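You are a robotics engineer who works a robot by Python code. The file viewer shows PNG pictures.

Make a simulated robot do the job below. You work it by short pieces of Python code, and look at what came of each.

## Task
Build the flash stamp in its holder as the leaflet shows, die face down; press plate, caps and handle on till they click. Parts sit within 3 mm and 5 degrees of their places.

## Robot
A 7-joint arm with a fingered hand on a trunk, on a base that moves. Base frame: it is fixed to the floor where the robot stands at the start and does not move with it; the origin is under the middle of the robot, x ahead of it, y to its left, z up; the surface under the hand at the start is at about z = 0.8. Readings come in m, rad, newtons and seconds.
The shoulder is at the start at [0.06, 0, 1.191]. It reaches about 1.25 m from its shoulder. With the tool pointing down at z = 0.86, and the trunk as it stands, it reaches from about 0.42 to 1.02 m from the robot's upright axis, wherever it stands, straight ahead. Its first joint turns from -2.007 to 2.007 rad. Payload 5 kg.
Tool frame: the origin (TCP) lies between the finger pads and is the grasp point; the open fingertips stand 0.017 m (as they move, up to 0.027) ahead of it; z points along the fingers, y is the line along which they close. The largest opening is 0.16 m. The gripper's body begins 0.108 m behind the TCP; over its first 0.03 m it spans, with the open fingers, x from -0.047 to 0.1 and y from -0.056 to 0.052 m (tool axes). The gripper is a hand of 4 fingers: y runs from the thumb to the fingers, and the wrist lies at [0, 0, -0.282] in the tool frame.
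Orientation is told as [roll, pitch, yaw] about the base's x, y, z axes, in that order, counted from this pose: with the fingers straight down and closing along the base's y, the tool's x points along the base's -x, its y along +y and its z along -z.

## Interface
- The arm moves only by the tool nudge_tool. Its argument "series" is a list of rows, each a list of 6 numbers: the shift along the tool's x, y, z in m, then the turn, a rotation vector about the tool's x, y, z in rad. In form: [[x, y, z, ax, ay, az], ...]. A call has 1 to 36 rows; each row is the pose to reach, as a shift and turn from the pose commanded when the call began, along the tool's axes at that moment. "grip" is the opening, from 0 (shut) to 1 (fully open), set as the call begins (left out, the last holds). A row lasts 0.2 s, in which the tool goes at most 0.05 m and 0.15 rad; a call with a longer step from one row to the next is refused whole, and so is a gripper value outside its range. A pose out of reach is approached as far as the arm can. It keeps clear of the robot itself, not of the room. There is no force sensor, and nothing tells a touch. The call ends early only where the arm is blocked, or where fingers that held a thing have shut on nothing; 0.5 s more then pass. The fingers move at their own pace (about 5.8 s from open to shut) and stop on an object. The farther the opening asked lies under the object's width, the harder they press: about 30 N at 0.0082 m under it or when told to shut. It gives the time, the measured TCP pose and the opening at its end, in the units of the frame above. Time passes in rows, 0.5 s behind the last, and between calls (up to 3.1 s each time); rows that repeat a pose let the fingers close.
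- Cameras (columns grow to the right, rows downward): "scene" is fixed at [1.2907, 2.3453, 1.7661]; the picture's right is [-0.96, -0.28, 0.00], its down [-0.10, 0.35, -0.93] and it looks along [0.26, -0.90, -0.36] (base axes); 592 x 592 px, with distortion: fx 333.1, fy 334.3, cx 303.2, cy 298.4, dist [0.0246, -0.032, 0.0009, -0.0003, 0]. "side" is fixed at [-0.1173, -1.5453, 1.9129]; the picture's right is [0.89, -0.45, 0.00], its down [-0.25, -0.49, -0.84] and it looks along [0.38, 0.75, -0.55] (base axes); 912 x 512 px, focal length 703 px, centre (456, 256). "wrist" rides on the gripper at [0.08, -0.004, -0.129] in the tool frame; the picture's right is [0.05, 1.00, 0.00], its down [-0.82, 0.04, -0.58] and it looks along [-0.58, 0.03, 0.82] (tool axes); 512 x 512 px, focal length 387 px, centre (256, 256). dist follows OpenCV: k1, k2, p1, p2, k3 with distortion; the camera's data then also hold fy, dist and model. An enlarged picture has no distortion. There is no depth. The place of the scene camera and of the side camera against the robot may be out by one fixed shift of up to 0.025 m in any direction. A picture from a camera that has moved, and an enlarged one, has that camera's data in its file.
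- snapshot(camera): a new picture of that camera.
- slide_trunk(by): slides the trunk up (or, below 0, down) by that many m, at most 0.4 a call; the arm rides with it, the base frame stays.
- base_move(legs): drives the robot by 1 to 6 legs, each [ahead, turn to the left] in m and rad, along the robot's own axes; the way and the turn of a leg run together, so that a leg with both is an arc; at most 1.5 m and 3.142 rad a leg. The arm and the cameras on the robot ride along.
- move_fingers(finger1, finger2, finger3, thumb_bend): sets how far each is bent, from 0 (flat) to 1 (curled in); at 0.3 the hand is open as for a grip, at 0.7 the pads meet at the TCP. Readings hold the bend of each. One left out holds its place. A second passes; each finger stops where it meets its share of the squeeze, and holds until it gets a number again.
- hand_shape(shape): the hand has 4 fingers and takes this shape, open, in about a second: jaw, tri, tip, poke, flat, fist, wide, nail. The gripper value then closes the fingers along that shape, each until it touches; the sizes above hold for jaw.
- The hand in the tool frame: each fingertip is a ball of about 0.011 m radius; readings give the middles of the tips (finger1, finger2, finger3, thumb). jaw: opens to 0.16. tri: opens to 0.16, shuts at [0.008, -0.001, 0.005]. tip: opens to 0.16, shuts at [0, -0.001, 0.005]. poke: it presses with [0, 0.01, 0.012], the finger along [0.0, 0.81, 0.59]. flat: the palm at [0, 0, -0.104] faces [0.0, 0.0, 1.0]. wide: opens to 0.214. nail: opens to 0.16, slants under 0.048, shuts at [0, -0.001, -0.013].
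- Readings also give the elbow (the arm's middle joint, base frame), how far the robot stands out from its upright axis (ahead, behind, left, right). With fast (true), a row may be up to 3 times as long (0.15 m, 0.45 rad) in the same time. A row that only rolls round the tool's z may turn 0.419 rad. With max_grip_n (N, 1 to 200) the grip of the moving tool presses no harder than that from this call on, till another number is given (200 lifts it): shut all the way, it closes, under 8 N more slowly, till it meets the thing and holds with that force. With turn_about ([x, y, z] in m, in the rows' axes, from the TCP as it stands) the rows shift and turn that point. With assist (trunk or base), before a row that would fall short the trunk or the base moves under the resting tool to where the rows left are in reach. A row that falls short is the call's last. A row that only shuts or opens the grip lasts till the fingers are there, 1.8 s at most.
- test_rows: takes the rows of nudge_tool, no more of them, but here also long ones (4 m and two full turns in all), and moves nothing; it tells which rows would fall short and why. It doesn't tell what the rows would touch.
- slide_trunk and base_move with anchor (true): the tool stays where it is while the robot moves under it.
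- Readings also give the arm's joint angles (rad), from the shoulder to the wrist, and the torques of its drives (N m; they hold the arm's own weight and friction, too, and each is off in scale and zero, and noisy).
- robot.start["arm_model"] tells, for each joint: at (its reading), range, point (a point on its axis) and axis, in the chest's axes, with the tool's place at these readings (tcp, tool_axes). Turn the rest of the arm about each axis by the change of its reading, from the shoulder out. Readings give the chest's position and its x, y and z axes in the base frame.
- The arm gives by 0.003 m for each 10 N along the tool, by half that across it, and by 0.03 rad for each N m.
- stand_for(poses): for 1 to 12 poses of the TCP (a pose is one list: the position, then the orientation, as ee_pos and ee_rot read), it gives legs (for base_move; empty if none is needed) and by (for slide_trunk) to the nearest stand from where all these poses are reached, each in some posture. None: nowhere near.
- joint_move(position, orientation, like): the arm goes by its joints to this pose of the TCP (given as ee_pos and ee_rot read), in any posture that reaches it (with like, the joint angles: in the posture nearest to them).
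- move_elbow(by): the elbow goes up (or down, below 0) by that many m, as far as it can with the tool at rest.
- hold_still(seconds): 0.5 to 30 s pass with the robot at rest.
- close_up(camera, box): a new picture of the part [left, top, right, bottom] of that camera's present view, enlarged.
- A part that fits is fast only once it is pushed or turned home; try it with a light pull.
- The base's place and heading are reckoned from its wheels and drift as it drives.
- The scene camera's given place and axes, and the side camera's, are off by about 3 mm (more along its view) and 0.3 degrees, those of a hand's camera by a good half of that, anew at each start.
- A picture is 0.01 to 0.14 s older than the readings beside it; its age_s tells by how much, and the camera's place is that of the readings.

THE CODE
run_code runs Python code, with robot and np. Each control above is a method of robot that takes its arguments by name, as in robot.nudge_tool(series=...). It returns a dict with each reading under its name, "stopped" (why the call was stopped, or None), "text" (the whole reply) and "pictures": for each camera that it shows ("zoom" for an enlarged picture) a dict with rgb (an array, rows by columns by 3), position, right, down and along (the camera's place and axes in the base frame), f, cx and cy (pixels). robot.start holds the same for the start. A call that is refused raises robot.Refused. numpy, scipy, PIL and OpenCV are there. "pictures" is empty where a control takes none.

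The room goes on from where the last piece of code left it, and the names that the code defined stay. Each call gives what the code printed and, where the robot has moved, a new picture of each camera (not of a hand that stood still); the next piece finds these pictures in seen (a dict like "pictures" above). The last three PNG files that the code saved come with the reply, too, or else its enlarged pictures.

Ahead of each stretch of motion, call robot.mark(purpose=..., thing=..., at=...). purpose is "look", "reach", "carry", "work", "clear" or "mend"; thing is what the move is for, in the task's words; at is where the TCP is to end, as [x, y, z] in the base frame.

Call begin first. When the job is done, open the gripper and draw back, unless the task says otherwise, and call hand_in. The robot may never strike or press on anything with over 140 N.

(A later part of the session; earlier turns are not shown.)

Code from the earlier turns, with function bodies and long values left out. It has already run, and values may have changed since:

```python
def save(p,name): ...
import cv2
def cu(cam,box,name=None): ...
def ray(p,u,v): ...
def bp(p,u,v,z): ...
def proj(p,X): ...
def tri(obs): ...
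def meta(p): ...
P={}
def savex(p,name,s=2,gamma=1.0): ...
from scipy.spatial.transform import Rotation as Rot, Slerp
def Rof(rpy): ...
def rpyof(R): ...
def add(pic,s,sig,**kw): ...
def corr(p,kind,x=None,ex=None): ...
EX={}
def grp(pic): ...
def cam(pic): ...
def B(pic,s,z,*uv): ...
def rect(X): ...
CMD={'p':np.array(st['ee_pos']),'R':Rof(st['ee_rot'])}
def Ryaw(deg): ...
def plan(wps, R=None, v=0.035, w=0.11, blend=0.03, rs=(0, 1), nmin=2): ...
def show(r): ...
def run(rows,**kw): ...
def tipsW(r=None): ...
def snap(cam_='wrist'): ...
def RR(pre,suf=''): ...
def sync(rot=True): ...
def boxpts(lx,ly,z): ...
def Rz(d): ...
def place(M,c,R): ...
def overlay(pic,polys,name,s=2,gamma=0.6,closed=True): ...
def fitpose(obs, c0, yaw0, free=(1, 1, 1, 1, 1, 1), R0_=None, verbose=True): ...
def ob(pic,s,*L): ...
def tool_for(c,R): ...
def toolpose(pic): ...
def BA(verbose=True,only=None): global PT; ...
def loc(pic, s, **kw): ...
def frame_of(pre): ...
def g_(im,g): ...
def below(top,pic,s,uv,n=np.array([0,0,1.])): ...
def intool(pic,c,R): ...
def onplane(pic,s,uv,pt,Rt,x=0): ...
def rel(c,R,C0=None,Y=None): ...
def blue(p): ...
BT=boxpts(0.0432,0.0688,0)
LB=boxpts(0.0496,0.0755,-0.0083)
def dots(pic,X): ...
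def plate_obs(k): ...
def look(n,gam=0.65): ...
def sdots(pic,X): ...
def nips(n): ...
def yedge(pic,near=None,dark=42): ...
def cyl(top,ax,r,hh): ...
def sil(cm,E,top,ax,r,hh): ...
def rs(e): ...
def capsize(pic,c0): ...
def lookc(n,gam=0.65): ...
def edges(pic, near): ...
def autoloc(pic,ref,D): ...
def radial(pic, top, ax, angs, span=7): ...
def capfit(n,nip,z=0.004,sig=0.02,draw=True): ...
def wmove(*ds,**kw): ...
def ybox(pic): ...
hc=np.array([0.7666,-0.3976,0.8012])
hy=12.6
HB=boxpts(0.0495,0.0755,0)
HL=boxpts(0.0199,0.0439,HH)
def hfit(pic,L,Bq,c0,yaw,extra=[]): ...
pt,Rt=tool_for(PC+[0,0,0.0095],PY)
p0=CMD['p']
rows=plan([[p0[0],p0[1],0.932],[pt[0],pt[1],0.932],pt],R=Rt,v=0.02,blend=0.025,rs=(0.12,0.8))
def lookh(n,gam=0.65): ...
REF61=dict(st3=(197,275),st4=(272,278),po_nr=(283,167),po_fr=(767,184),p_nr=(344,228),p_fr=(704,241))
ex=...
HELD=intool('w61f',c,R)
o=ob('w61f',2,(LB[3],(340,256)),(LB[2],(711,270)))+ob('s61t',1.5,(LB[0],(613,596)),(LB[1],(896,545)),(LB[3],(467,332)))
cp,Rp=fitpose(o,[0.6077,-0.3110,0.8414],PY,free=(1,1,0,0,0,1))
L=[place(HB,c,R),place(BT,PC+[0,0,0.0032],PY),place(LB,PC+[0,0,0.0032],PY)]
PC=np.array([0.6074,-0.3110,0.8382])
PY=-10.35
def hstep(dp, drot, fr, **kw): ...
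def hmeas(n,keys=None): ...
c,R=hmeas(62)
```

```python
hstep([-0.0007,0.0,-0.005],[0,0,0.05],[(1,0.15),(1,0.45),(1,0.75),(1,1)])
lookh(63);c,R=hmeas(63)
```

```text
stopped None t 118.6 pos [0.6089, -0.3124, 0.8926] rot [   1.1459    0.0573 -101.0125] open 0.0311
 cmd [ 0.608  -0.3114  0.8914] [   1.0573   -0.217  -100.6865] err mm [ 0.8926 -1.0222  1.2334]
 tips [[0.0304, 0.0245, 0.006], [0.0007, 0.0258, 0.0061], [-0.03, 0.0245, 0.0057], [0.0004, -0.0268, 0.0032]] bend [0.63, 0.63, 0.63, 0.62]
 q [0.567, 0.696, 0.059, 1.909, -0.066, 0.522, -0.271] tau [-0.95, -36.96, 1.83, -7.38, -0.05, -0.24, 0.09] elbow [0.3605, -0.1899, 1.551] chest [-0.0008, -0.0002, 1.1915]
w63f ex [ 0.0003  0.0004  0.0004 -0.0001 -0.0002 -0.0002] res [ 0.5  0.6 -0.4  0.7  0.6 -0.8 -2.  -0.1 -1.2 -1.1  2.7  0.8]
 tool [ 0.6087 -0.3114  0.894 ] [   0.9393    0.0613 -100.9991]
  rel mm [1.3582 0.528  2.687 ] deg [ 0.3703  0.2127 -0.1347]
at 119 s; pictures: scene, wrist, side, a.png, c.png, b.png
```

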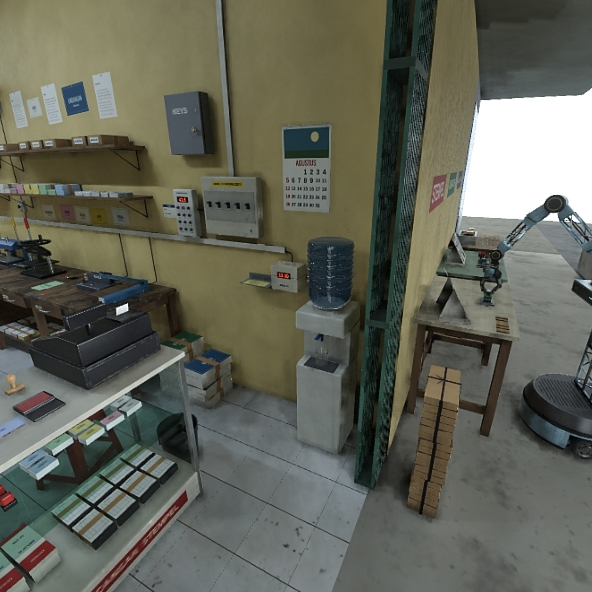

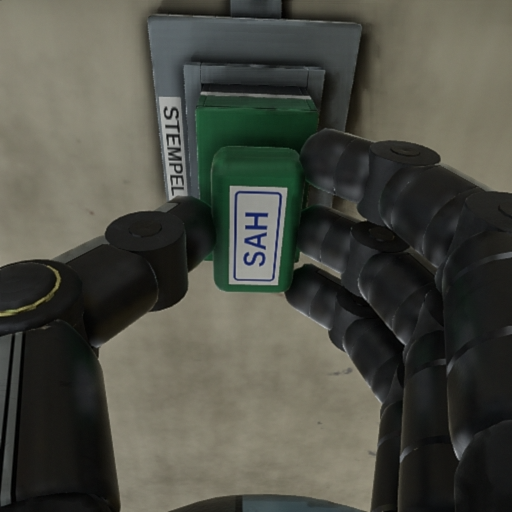

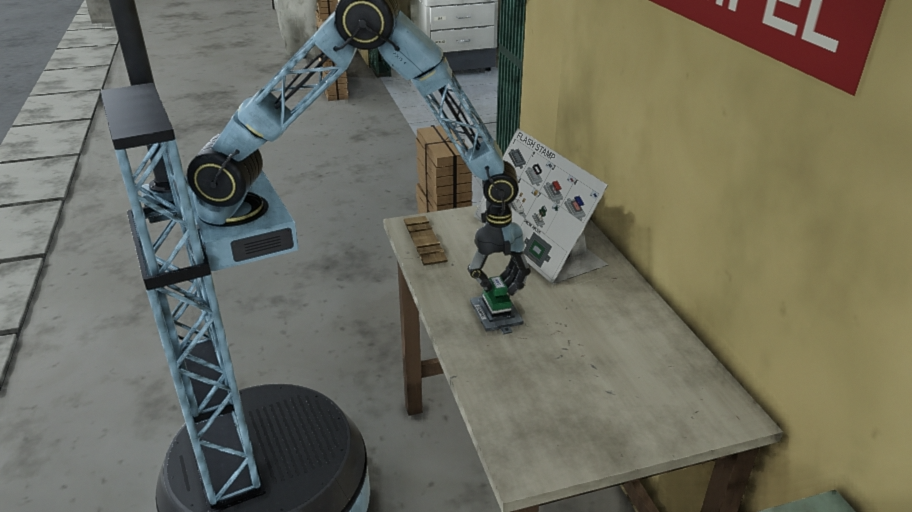

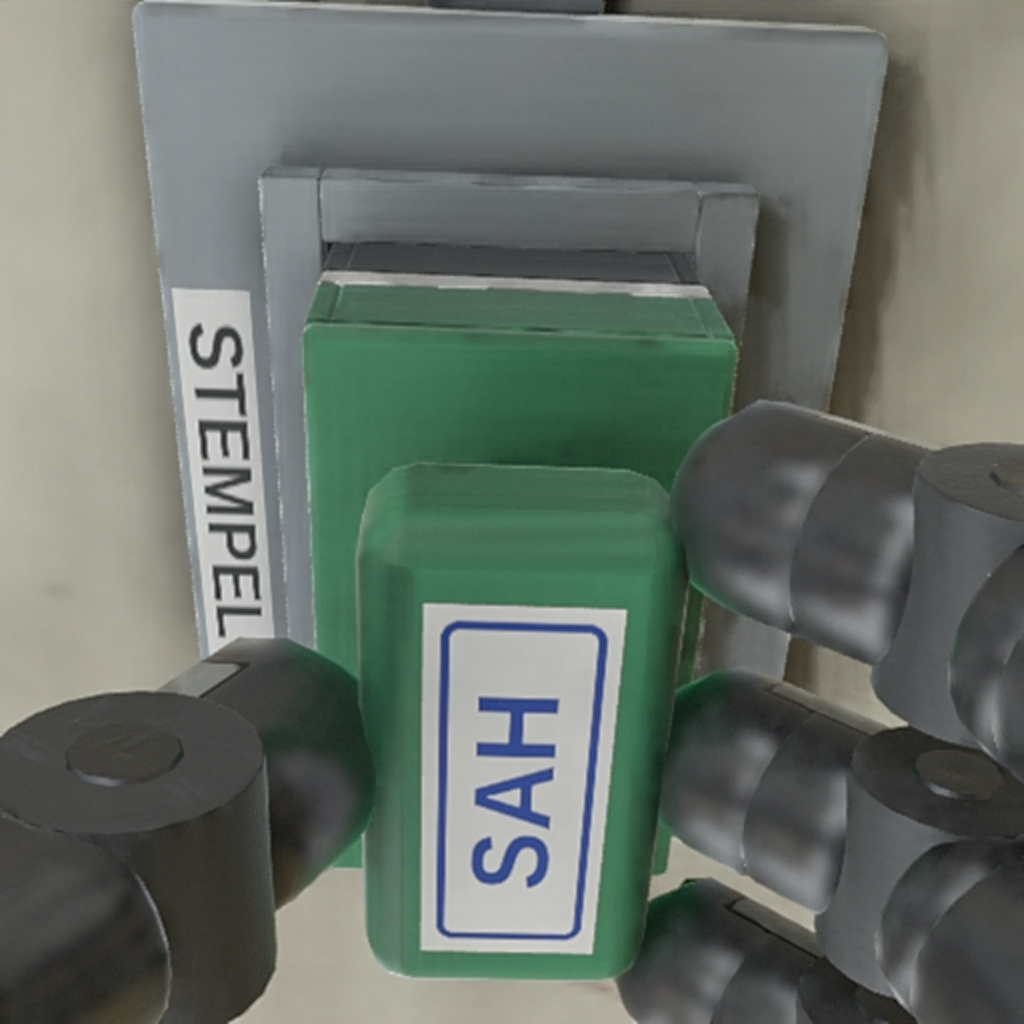

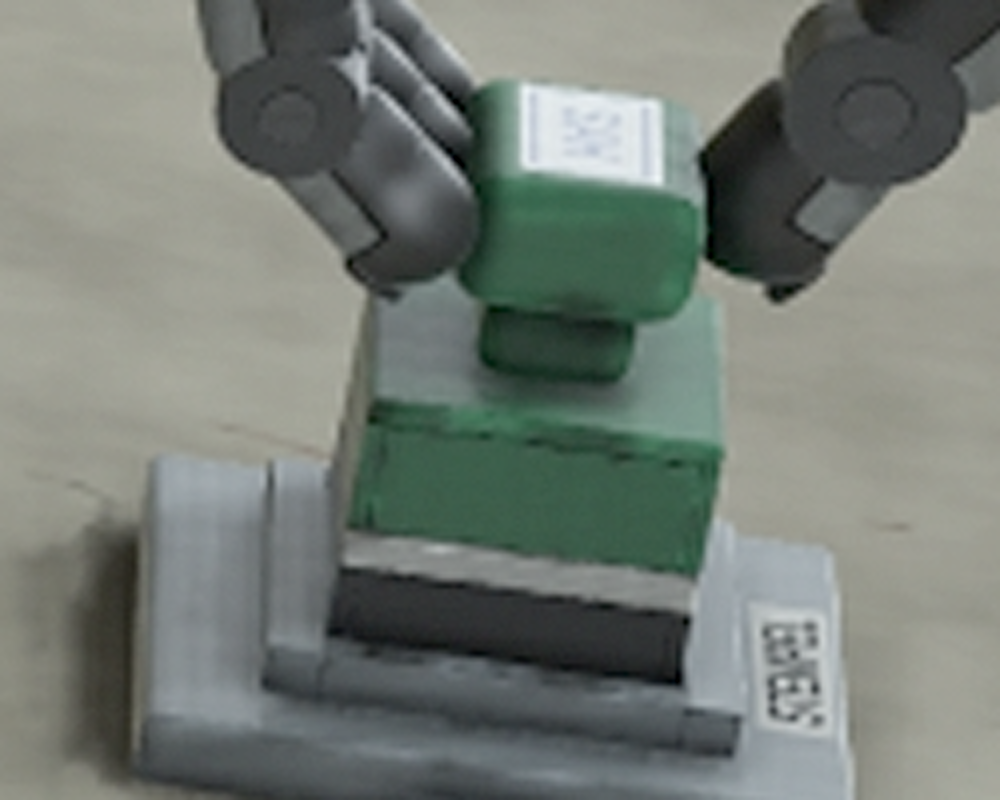

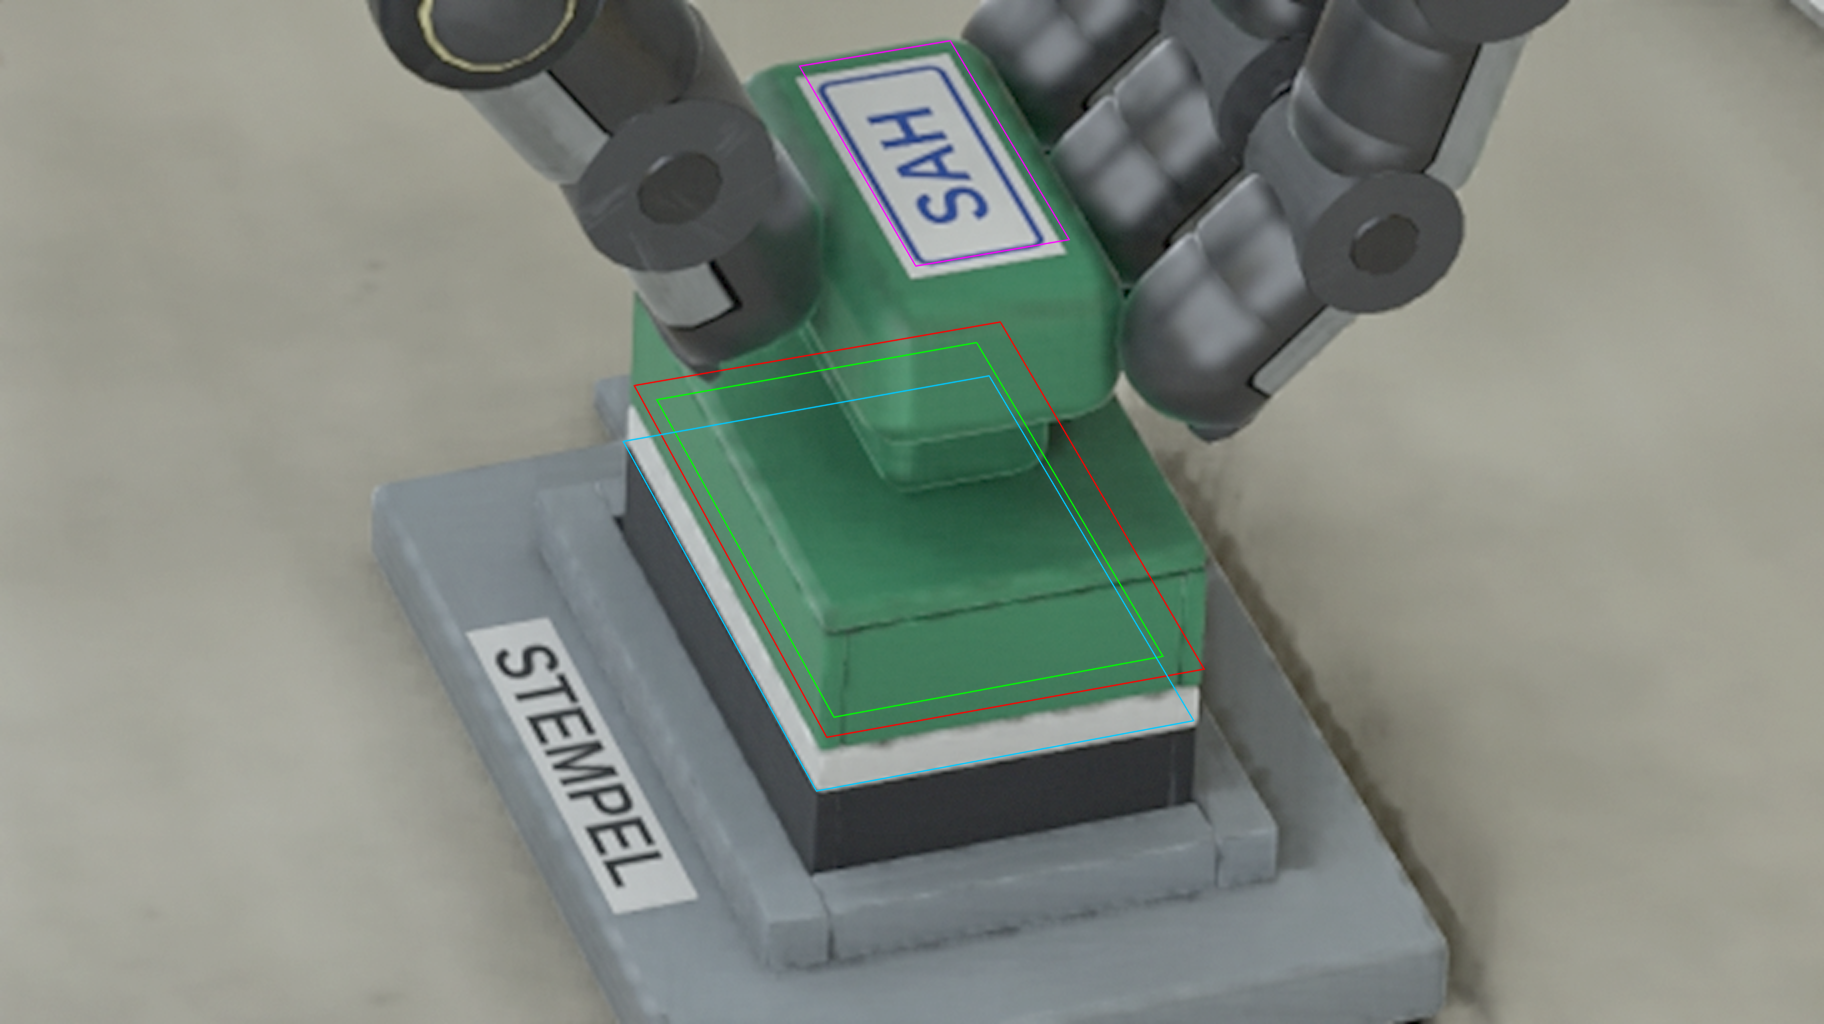

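```python
def labcorners(pic,guess):
    g=cv2.cvtColor(P[pic]['rgb'],cv2.COLOR_RGB2GRAY).astype(np.float32)
    q=cv2.cornerSubPix(g,(np.array(guess,np.float32)-0.5).reshape(-1,1,2),(4,4),(-1,-1),(3,40,0.01));return q[:,0]+0.5
c,R=hmeas(63,['st3','st4','po_nr'])
q=labcorners('s63t',np.array([(795,78),(948,53),(1066,252),(911,279)])/2);print(q*2)
ex=ob('s63t',1,*[(HL[i],u) for i,u in zip((3,2,1,0),q)])
c,R=hfit('w63f',[(423,603),(627,609),(593,954),(420,950)],[(322,282),(714,299)],PC,PY,ex);rel(c,R,PC,PY)
P['s63n']=cu('side',[478,292,523,318]);savex(P['s63n'],'a.png',1.5,0.65)
```

```text
w63f ex [ 0.0003  0.0003  0.0003 -0.     -0.0001  0.0001] res [ 0.2  0.5 -0.6  0.6  0.4 -1. ]
 tool [ 0.6087 -0.3115  0.8939] [   0.9316    0.0653 -100.9815]
  rel mm [1.4037 0.4738 2.5261] deg [ 0.3744  0.2204 -0.1171]
[[ 795.9548   78.2857]
 [ 947.5714   53.3221]
 [1066.1074  253.282 ]
 [ 911.0519  278.5067]]
fit c [ 0.6085 -0.3111  0.8396] rpy [  0.5339   0.1567 -10.686 ] res [-0.2  0.3 -1.8  0.7 -1.9 -1.9  0.1 -1.9  0.3  0.7 -0.4  0.7  1.4 -0.6
  1.  -0.8  0.6 -0.7  1.3 -0.2]
  rel mm [1.0976 0.1465 1.3798] deg [ 0.5339  0.1567 -0.336 ]
at 119 s; pictures: b.png, a.png
```

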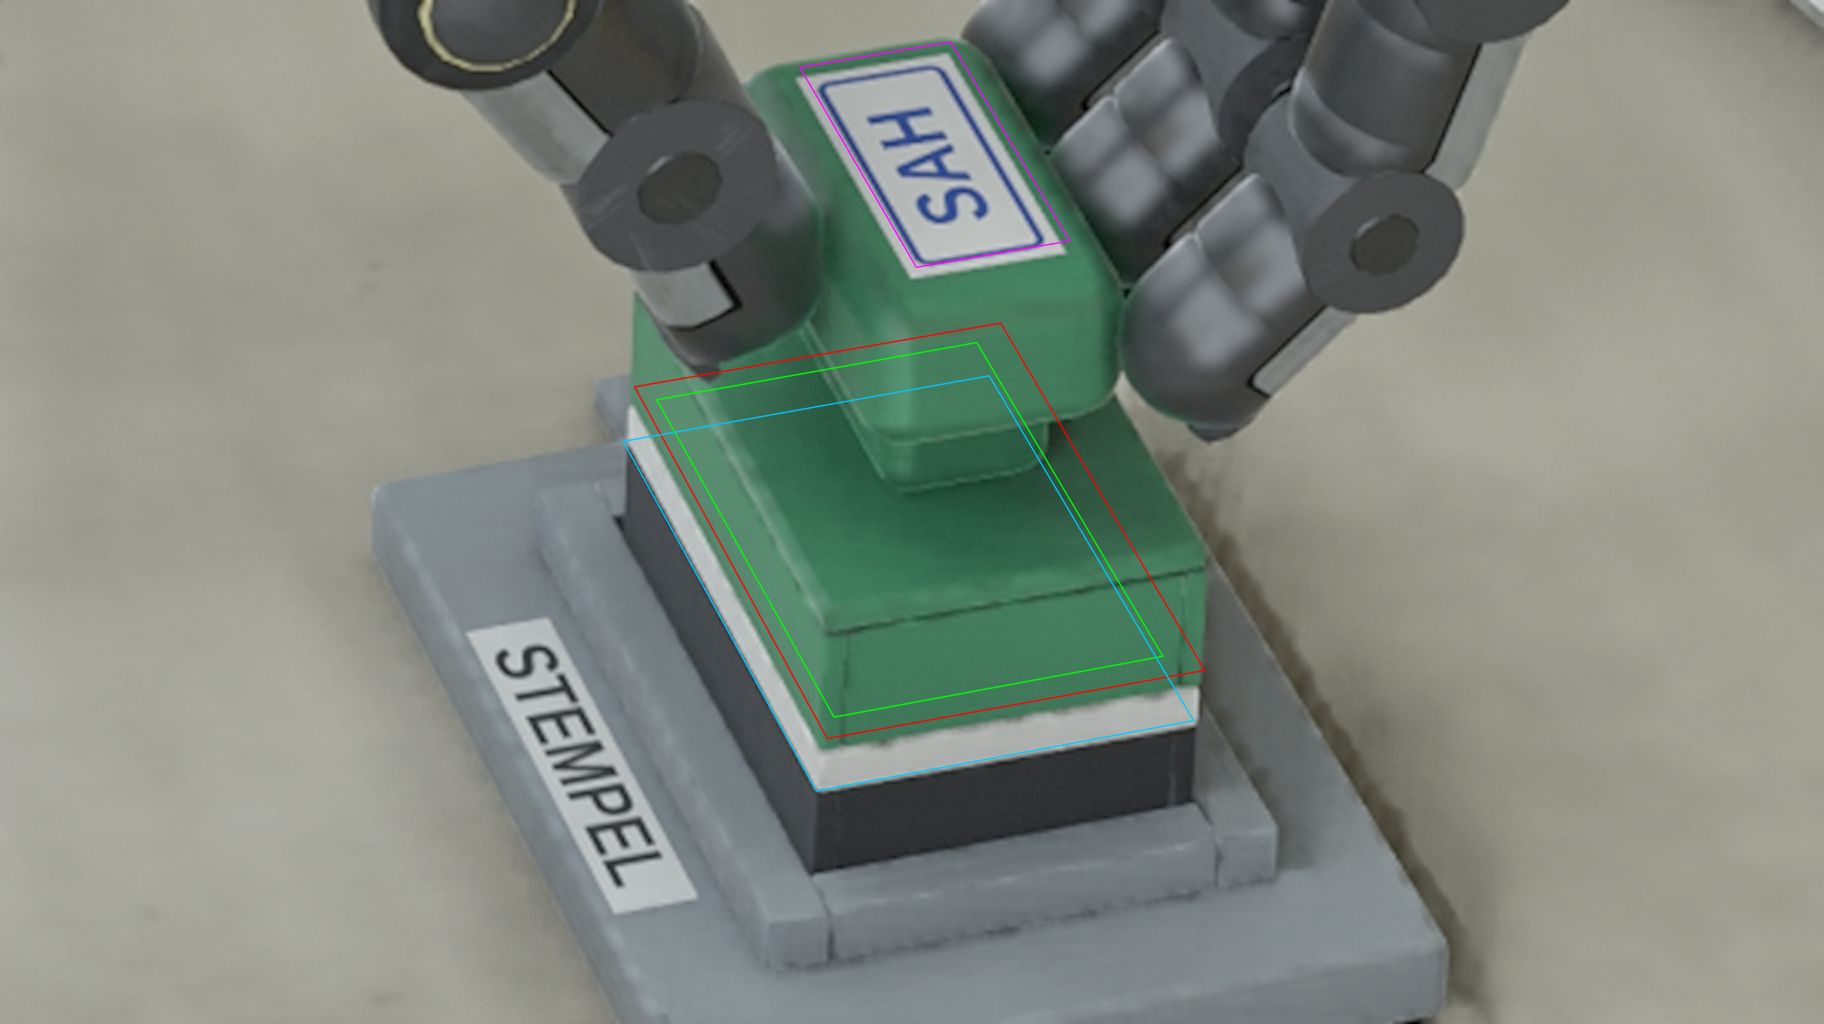

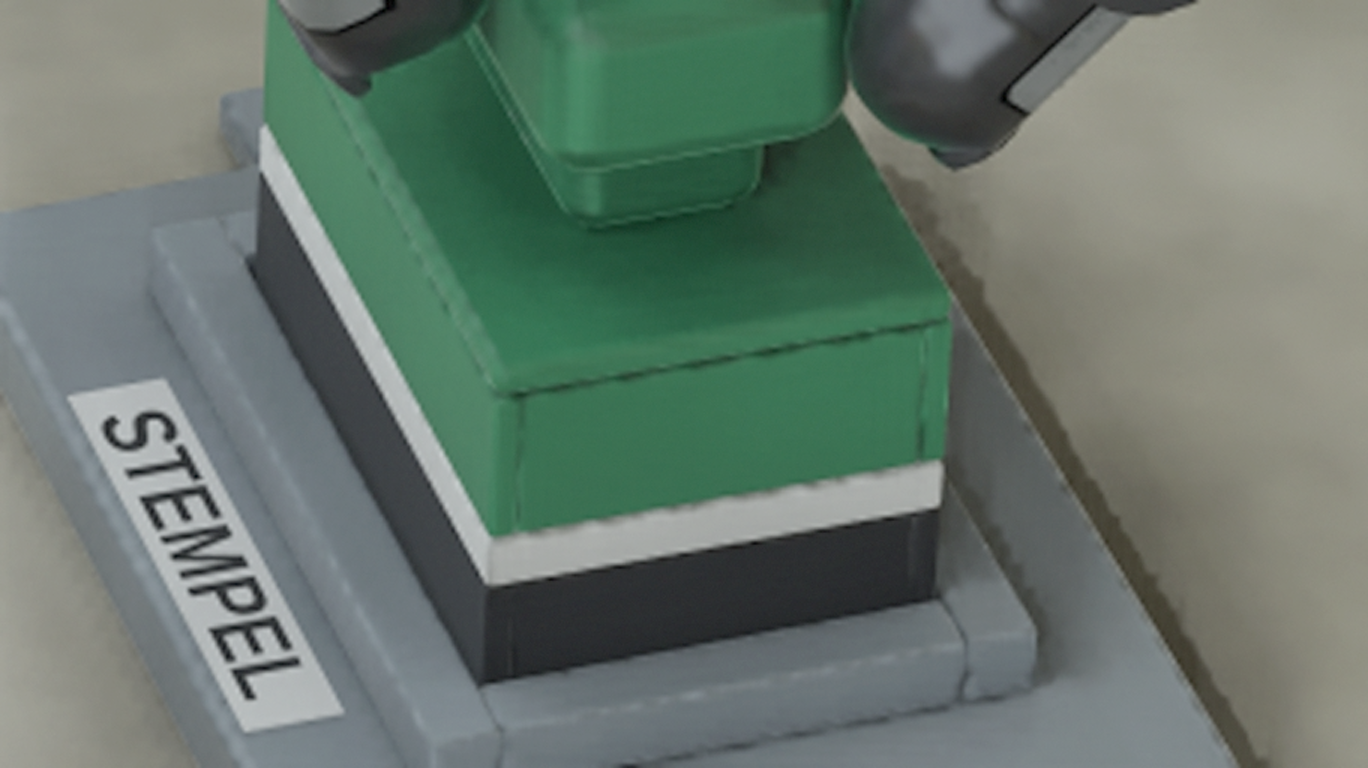

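```python
robot.mark(purpose='work',thing='handle',at=[0.6076,-0.3114,0.8905])
hstep([-0.0005,0.0,-0.011],[0,0,0],[(1,0.2),(1,0.4),(1,0.6),(1,0.8),(1,1),(1,1)])
lookh(64)
P['s64n']=cu('side',[478,292,523,318])
a=g_(P['s63n']['rgb'],0.65)[:,130:700];b=g_(P['s64n']['rgb'],0.65)[:,130:700]
savex(np.hstack([a,b]),'b.png',1.6,1)
q=labcorners('s64t',np.array([(795,82),(948,57),(1066,256),(911,283)])/2);print(q*2)
```

```text
stopped None t 119.9 pos [0.6083, -0.3122, 0.8902] rot [   1.3178   -0.0573 -101.0698] open 0.032
 cmd [ 0.6075 -0.3113  0.8804] [   1.0573   -0.217  -100.6865] err mm [ 0.7845 -0.912   9.8334]
 tips [[0.0297, 0.024, 0.0048], [0.0004, 0.0235, 0.0061], [-0.0306, 0.0244, 0.006], [0.0004, -0.0268, 0.0032]] bend [0.64, 0.63, 0.63, 0.62]
 q [0.565, 0.698, 0.059, 1.911, -0.066, 0.513, -0.271] tau [-2.05, -24.13, 2.65, -2.5, 0.15, -0.11, 0.05] elbow [0.359, -0.1865, 1.5466] chest [-0.0017, 0.0002, 1.1916]
[[ 792.8791   82.7295]
 [ 944.4593   57.1445]
 [1062.2568  256.0715]
 [ 908.0163  282.2054]]
at 120 s; pictures: scene, wrist, side, a.png, c.png, b.png
```

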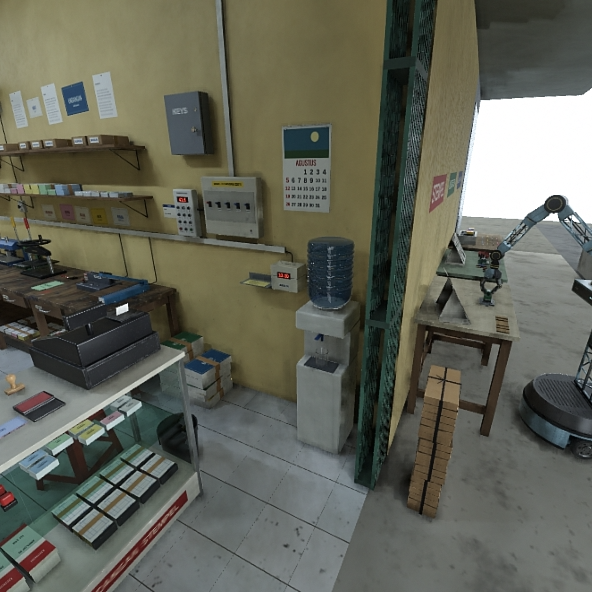

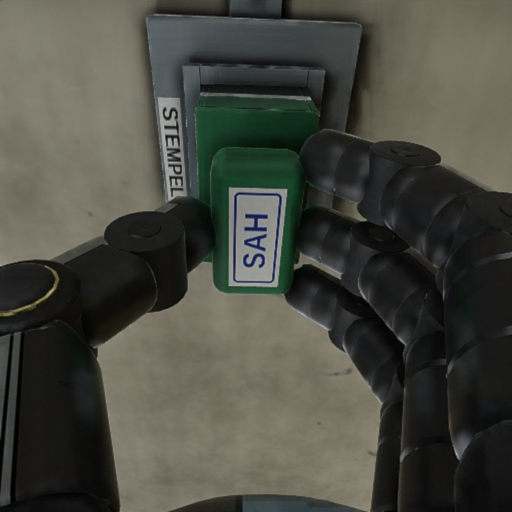

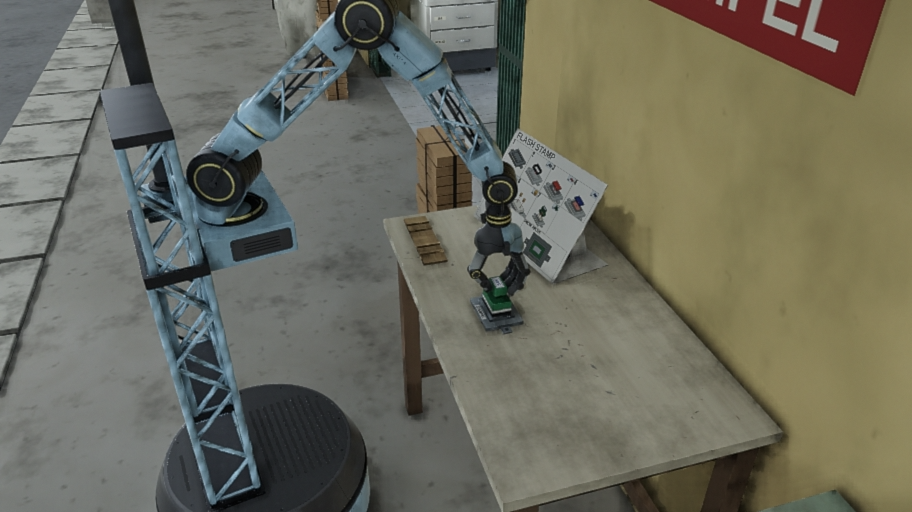

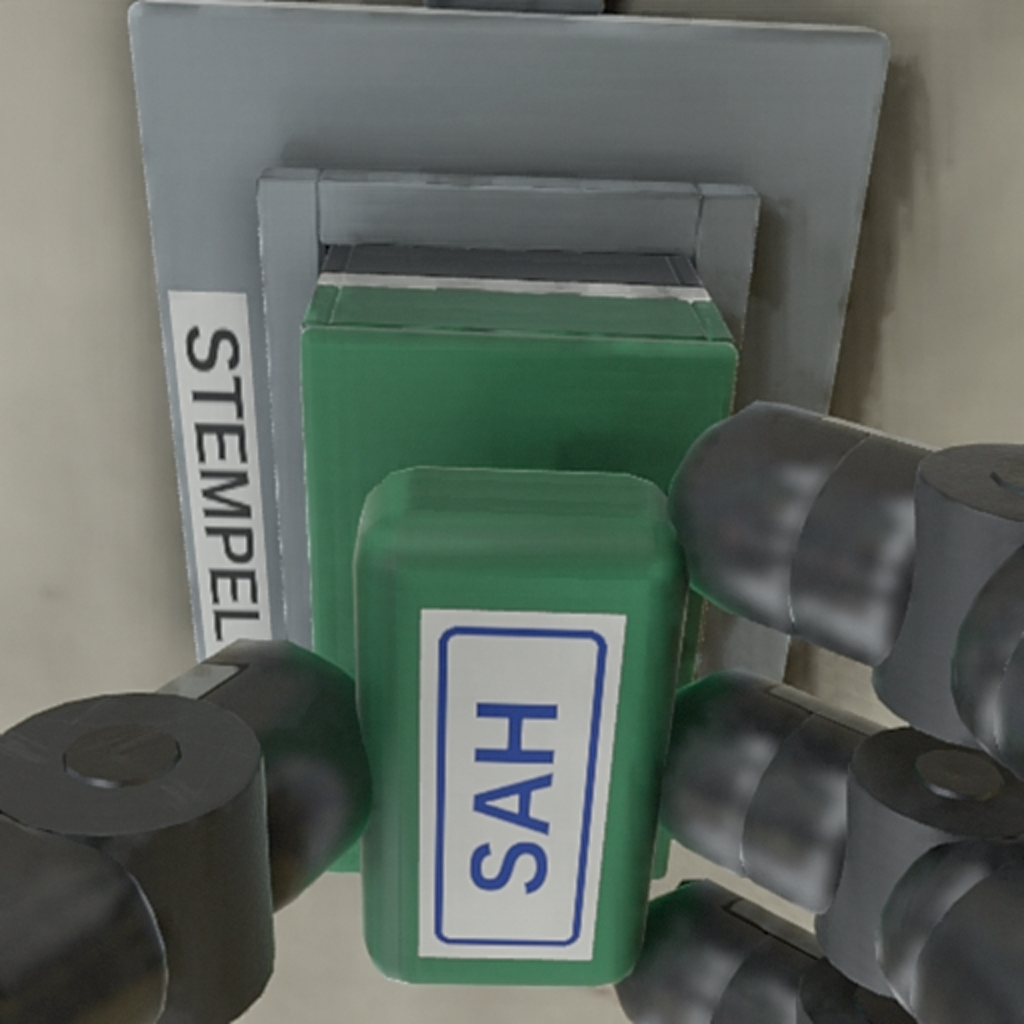

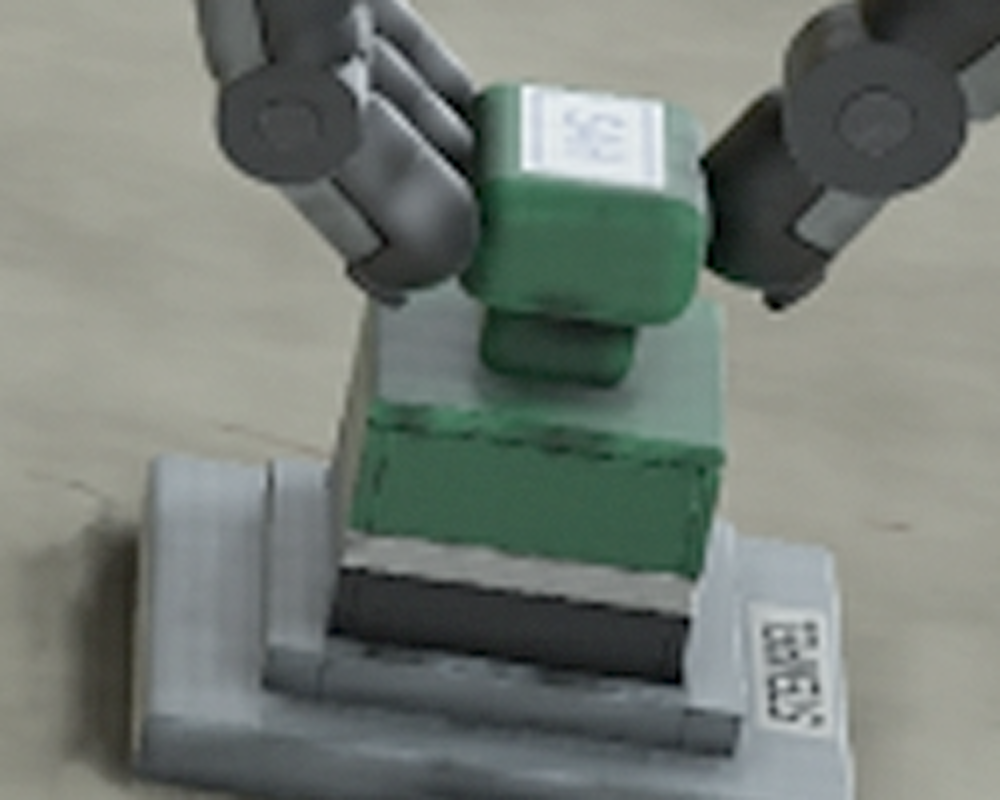

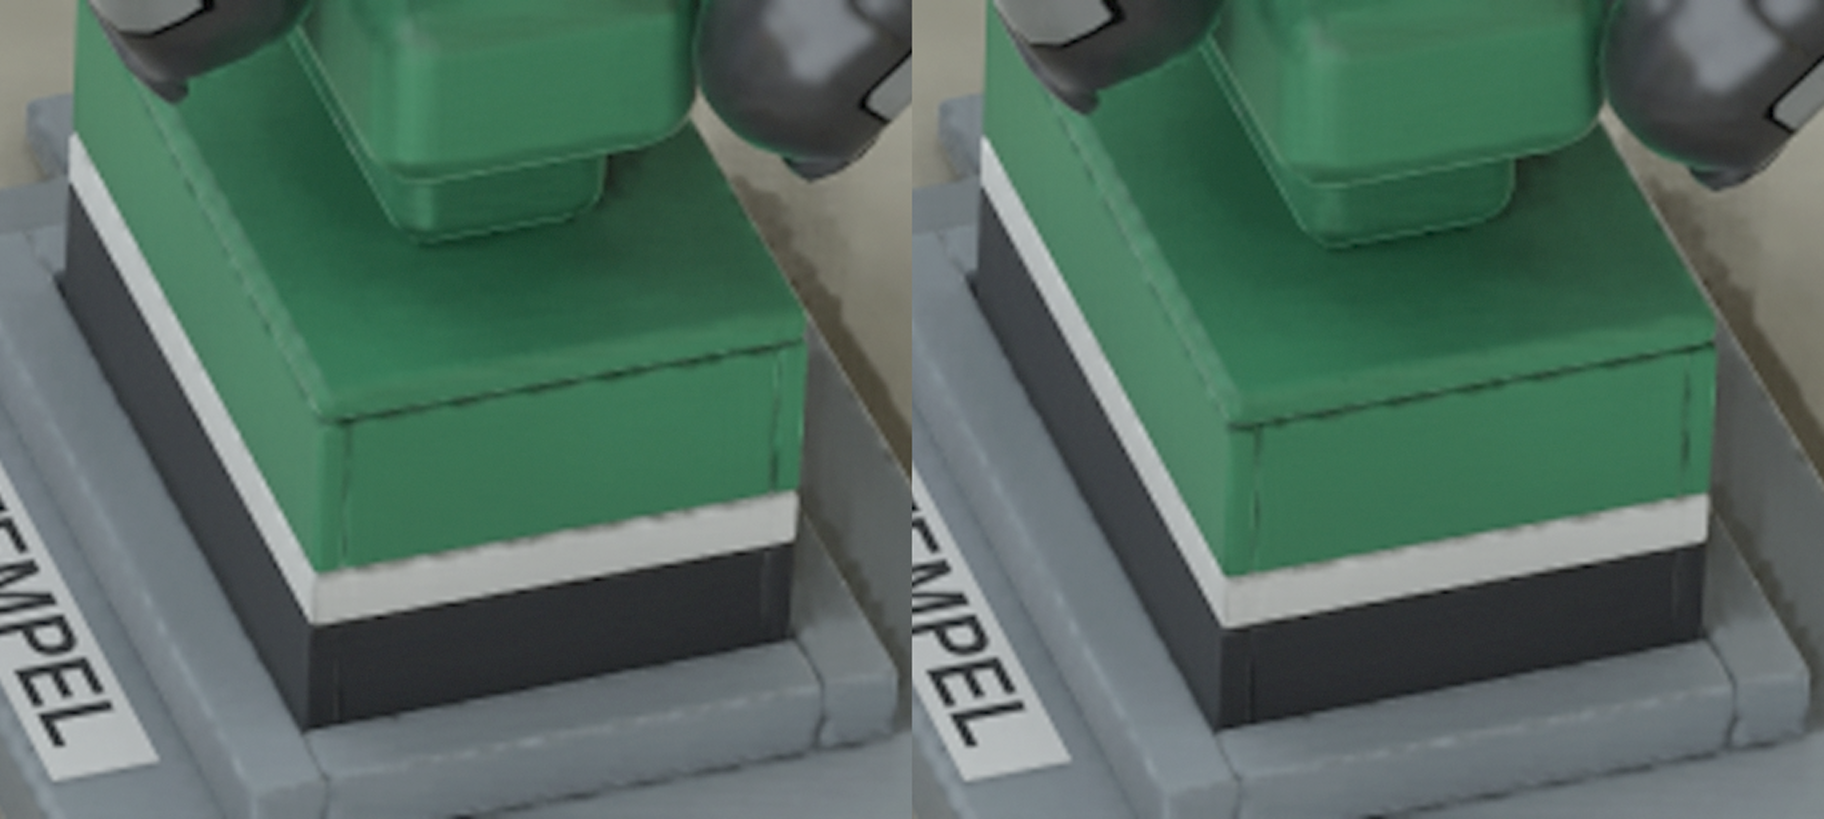

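```python
robot.mark(purpose='work',thing='handle',at=[0.6075,-0.3113,0.8942])
hstep([0,0.0,0.0138],[0,0,0],[(1,0.3),(1,0.6),(1,0.8),(1,1)])
lookh(65)
P['s65n']=cu('side',[478,292,523,318])
a=g_(P['s64n']['rgb'],0.65)[:,130:700];b=g_(P['s65n']['rgb'],0.65)[:,130:700]
savex(np.hstack([a,b]),'b.png',1.6,1)
```

```text
stopped None t 121.2 pos [0.6074, -0.3118, 0.893] rot [   1.0313    0.     -101.0125] open 0.032
 cmd [ 0.6075 -0.3113  0.8942] [   1.0573   -0.217  -100.6865] err mm [-0.1155 -0.512  -1.1666]
 tips [[0.0297, 0.024, 0.0048], [-0.0002, 0.0249, 0.0057], [-0.0301, 0.0259, 0.0056], [0.0004, -0.0268, 0.0032]] bend [0.63, 0.63, 0.63, 0.62]
 q [0.569, 0.691, 0.061, 1.911, -0.065, 0.522, -0.272] tau [-1.18, -38.08, 2.62, -8.99, 0.1, 0.25, 0.04] elbow [0.3537, -0.1853, 1.5479] chest [0.0005, -0.0013, 1.1909]
at 121 s; pictures: scene, wrist, side, a.png, c.png, b.png
```

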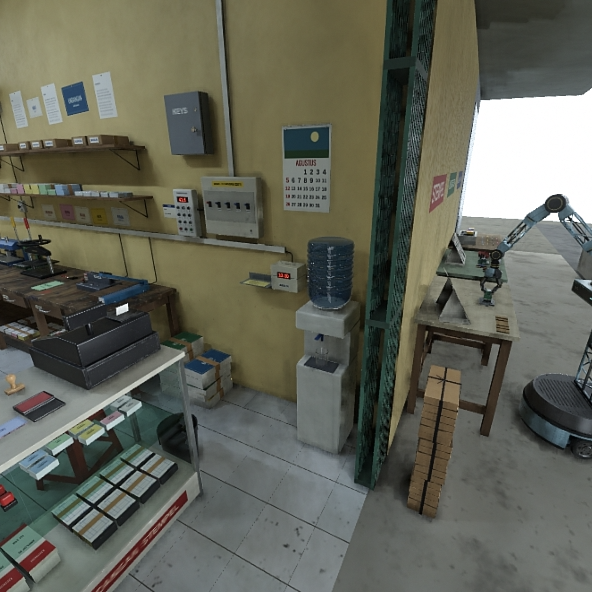

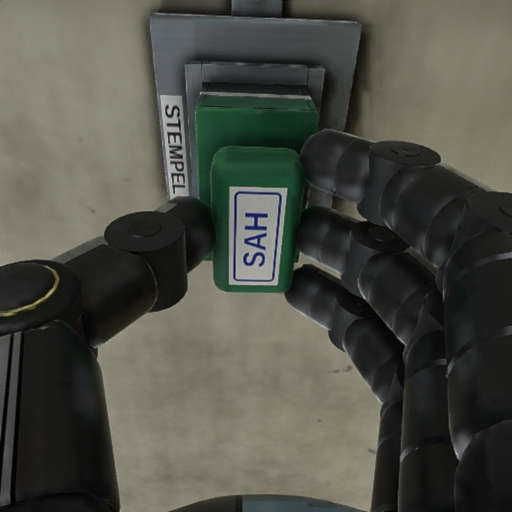

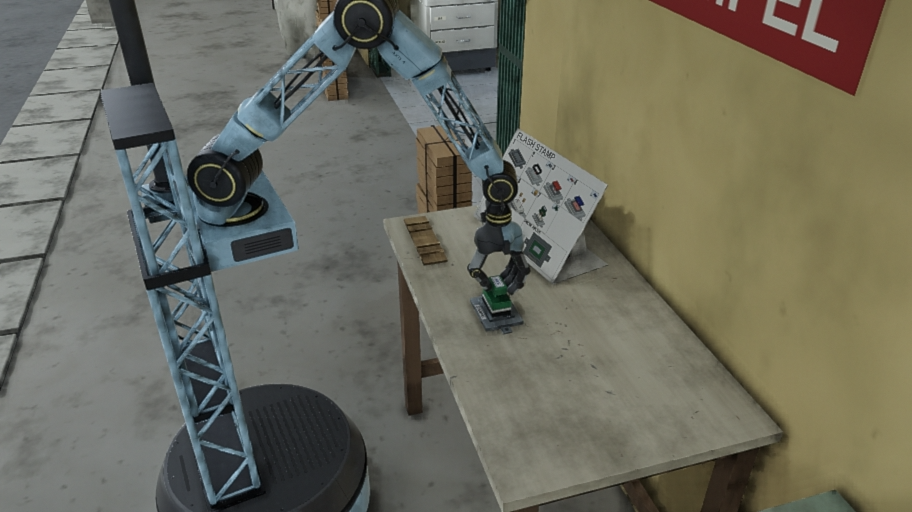

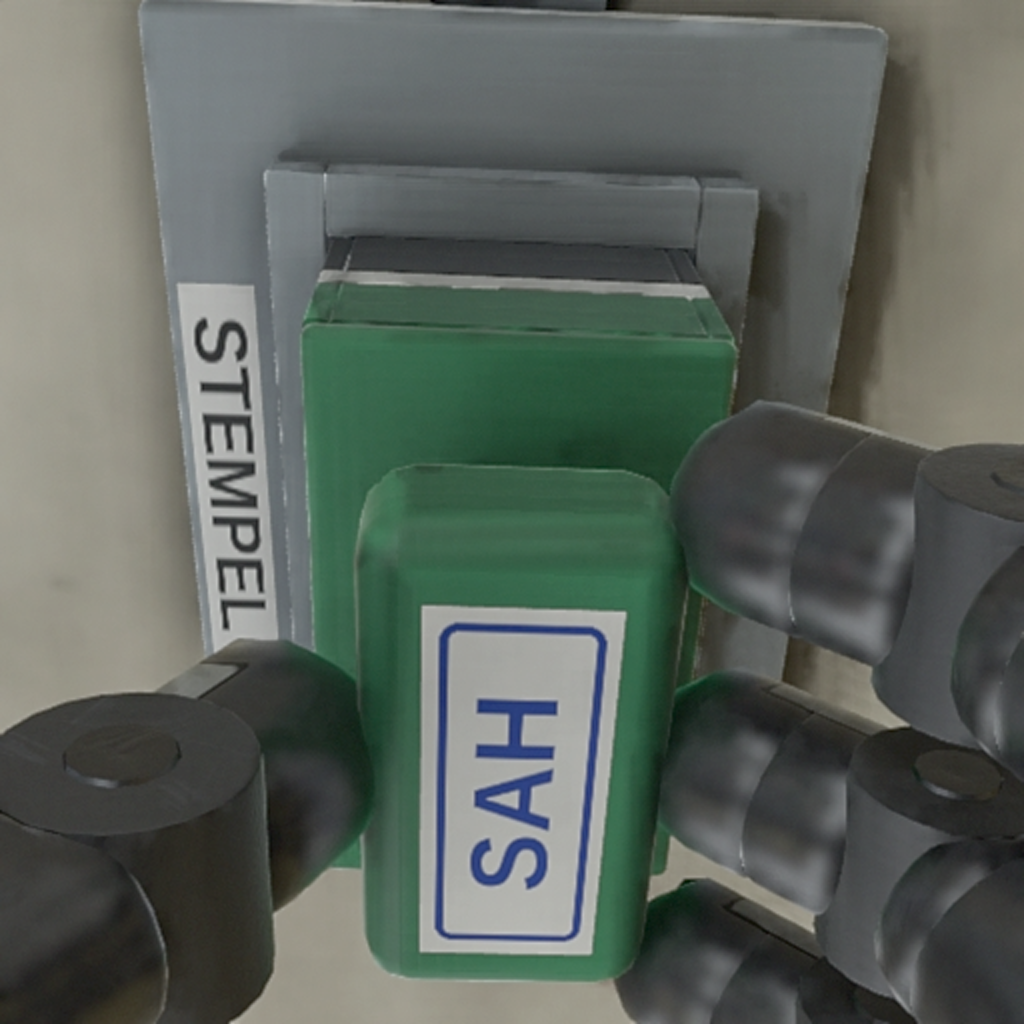

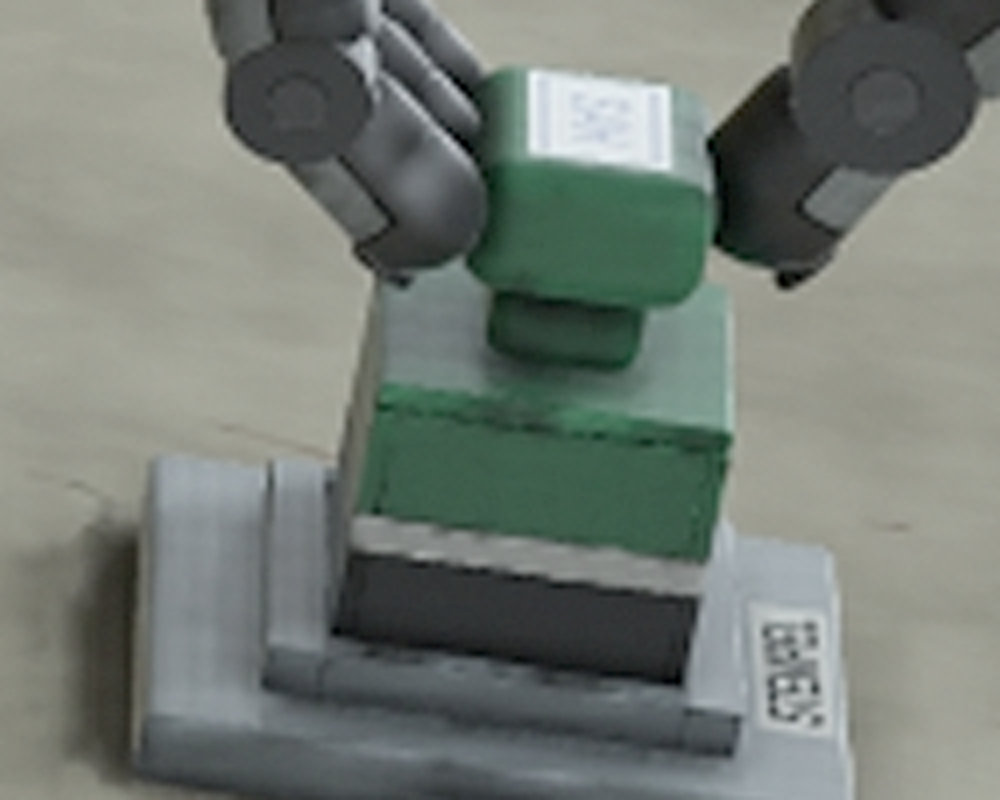

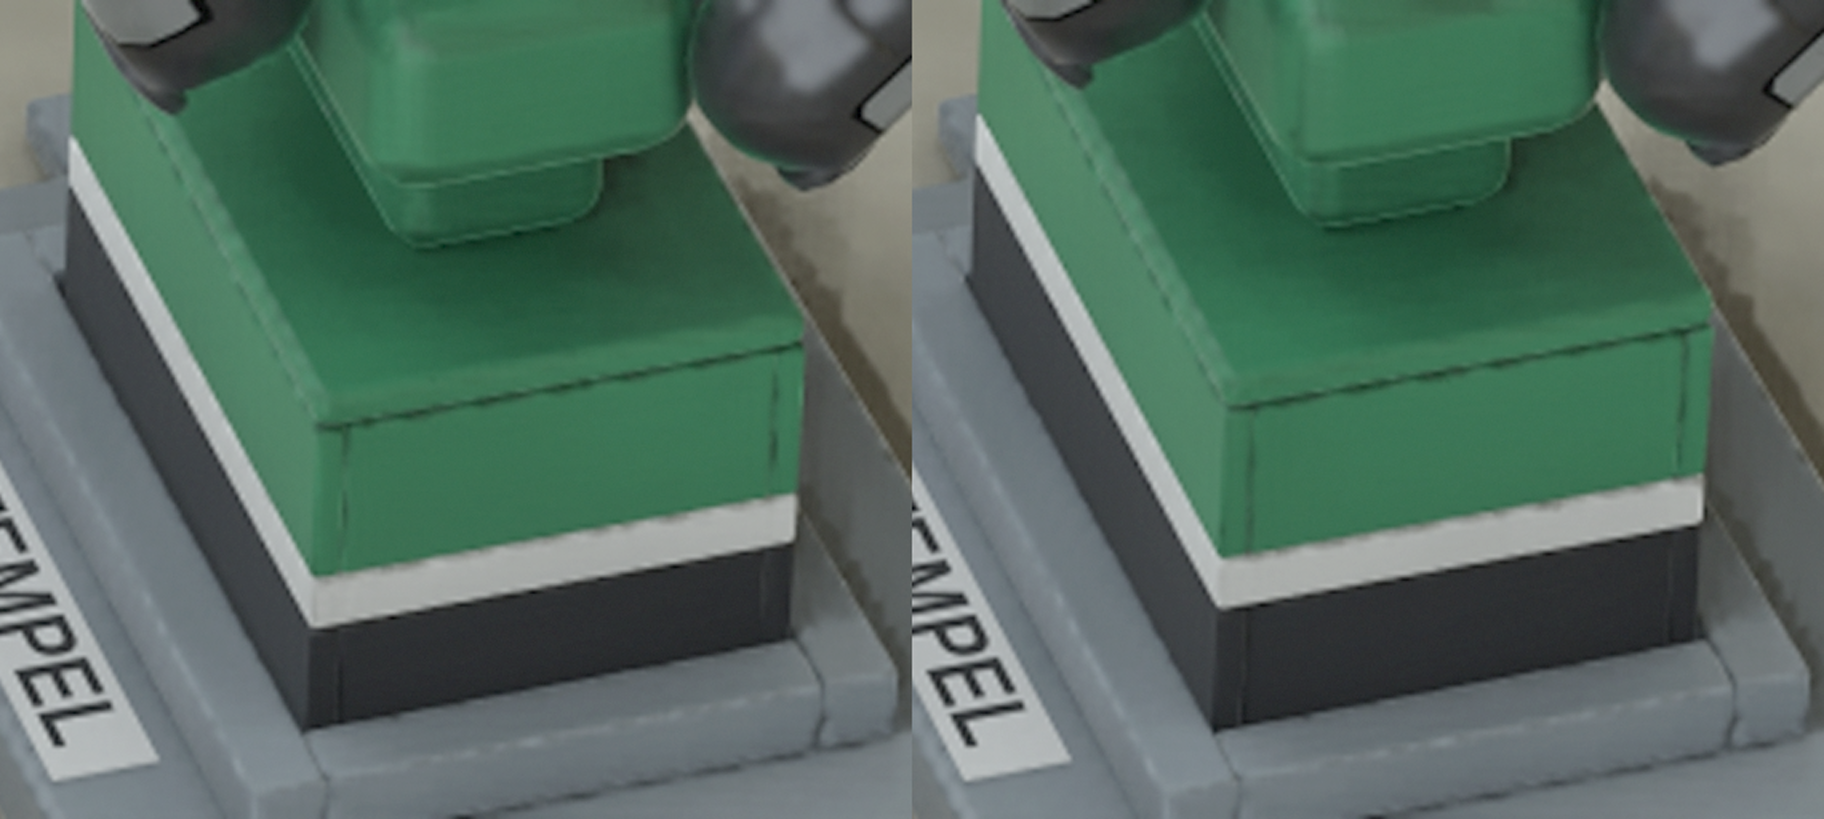

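```python
robot.mark(purpose='work',thing='handle',at=[0.6077,-0.3113,0.8905])
hstep([0.0002,0.0,-0.0036],[0,0,0],[(1,0.55),(1,1)])
p0=CMD['p'].copy();pe=p0+[-0.04,0.015,0.14]
robot.mark(purpose='clear',thing='handle',at=pe.tolist())
rows=plan([p0+[0,0,0.08],pe],v=0.022,blend=0.03)
run(np.r_[np.zeros((3,6)),rows],grip=1.0)
P['s66n']=cu('side',[478,292,523,318]);P['s66t']=cu('side',[452,274,542,325]);P['s66u']=cu('side',[448,276,552,335])
a=g_(P['s64n']['rgb'],0.65)[:,130:700];b=g_(P['s66n']['rgb'],0.65)[:,130:700]
savex(np.hstack([a,b]),'a.png',1.6,1);savex(P['s66u'],'b.png',1.5,0.65)
P['c66t']=cu('scene',[462,275,512,325]); savex(P['c66t']['rgb'][150:370,170:420],'c.png',4,0.65)
q=labcorners('s66t',np.array([(793,82),(944,57),(1062,256),(908,282)])/2);print(q*2)
c,R=fitpose(ob('s66t',1,*[(HL[i],u) for i,u in zip((3,2,1,0),q)]),PC,PY,free=(1,1,0,0,0,1));rel(c,R,np.array([0.6076,-0.3106,0.8382]),-10.3)
```

```text
stopped None t 121.8 pos [0.6083, -0.3107, 0.8916] rot [   1.0313    0.     -101.0125] open 0.032
 cmd [ 0.6077 -0.3113  0.8906] [   1.0573   -0.217  -100.6865] err mm [0.5878 0.6239 1.0334]
 tips [[0.0297, 0.024, 0.0048], [-0.0002, 0.0249, 0.0057], [-0.0301, 0.0259, 0.0056], [0.0004, -0.0268, 0.0032]] bend [0.63, 0.63, 0.63, 0.62]
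 q [0.567, 0.696, 0.061, 1.909, -0.065, 0.52, -0.274] tau [0.64, -36.38, 1.93, -8.03, -0.09, -0.43, 0.0] elbow [0.3616, -0.1866, 1.5468] chest [0.0, -0.0009, 1.1911]
stopped None t 127.1 pos [0.5699, -0.298, 1.0302] rot [   1.0886   -0.0573 -101.1271] open 0.1595
 cmd [ 0.5677 -0.2963  1.0306] [   1.0573   -0.217  -100.6865] err mm [ 2.1878 -1.6761 -0.3666]
 tips [[0.0301, 0.0895, 0.0073], [0.0006, 0.091, 0.0067], [-0.0296, 0.0912, 0.0063], [0.0, -0.0927, 0.0036]] bend [0.3, 0.3, 0.3, 0.3]
 q [0.593, 0.429, 0.075, 1.986, -0.038, 0.707, -0.302] tau [-0.66, -31.77, 2.69, -10.33, 0.22, 0.21, -0.06] elbow [0.2662, -0.1329, 1.6271] chest [0.0003, -0.0012, 1.191]
[[ 788.1413   83.1055]
 [ 939.5535   56.5193]
 [1058.0388  254.608 ]
 [ 902.6726  281.8307]]
fit c [ 0.608  -0.3102  0.8382] rpy [  0.       0.     -10.6563] res [ 0.2 -0.1 -0.1  0.4 -0.5 -0.   0.4 -0.3]
  rel mm [0.2935 0.4762 0.    ] deg [ 0.      0.     -0.3563]
at 127 s; pictures: scene, wrist, side, a.png, b.png, c.png
```

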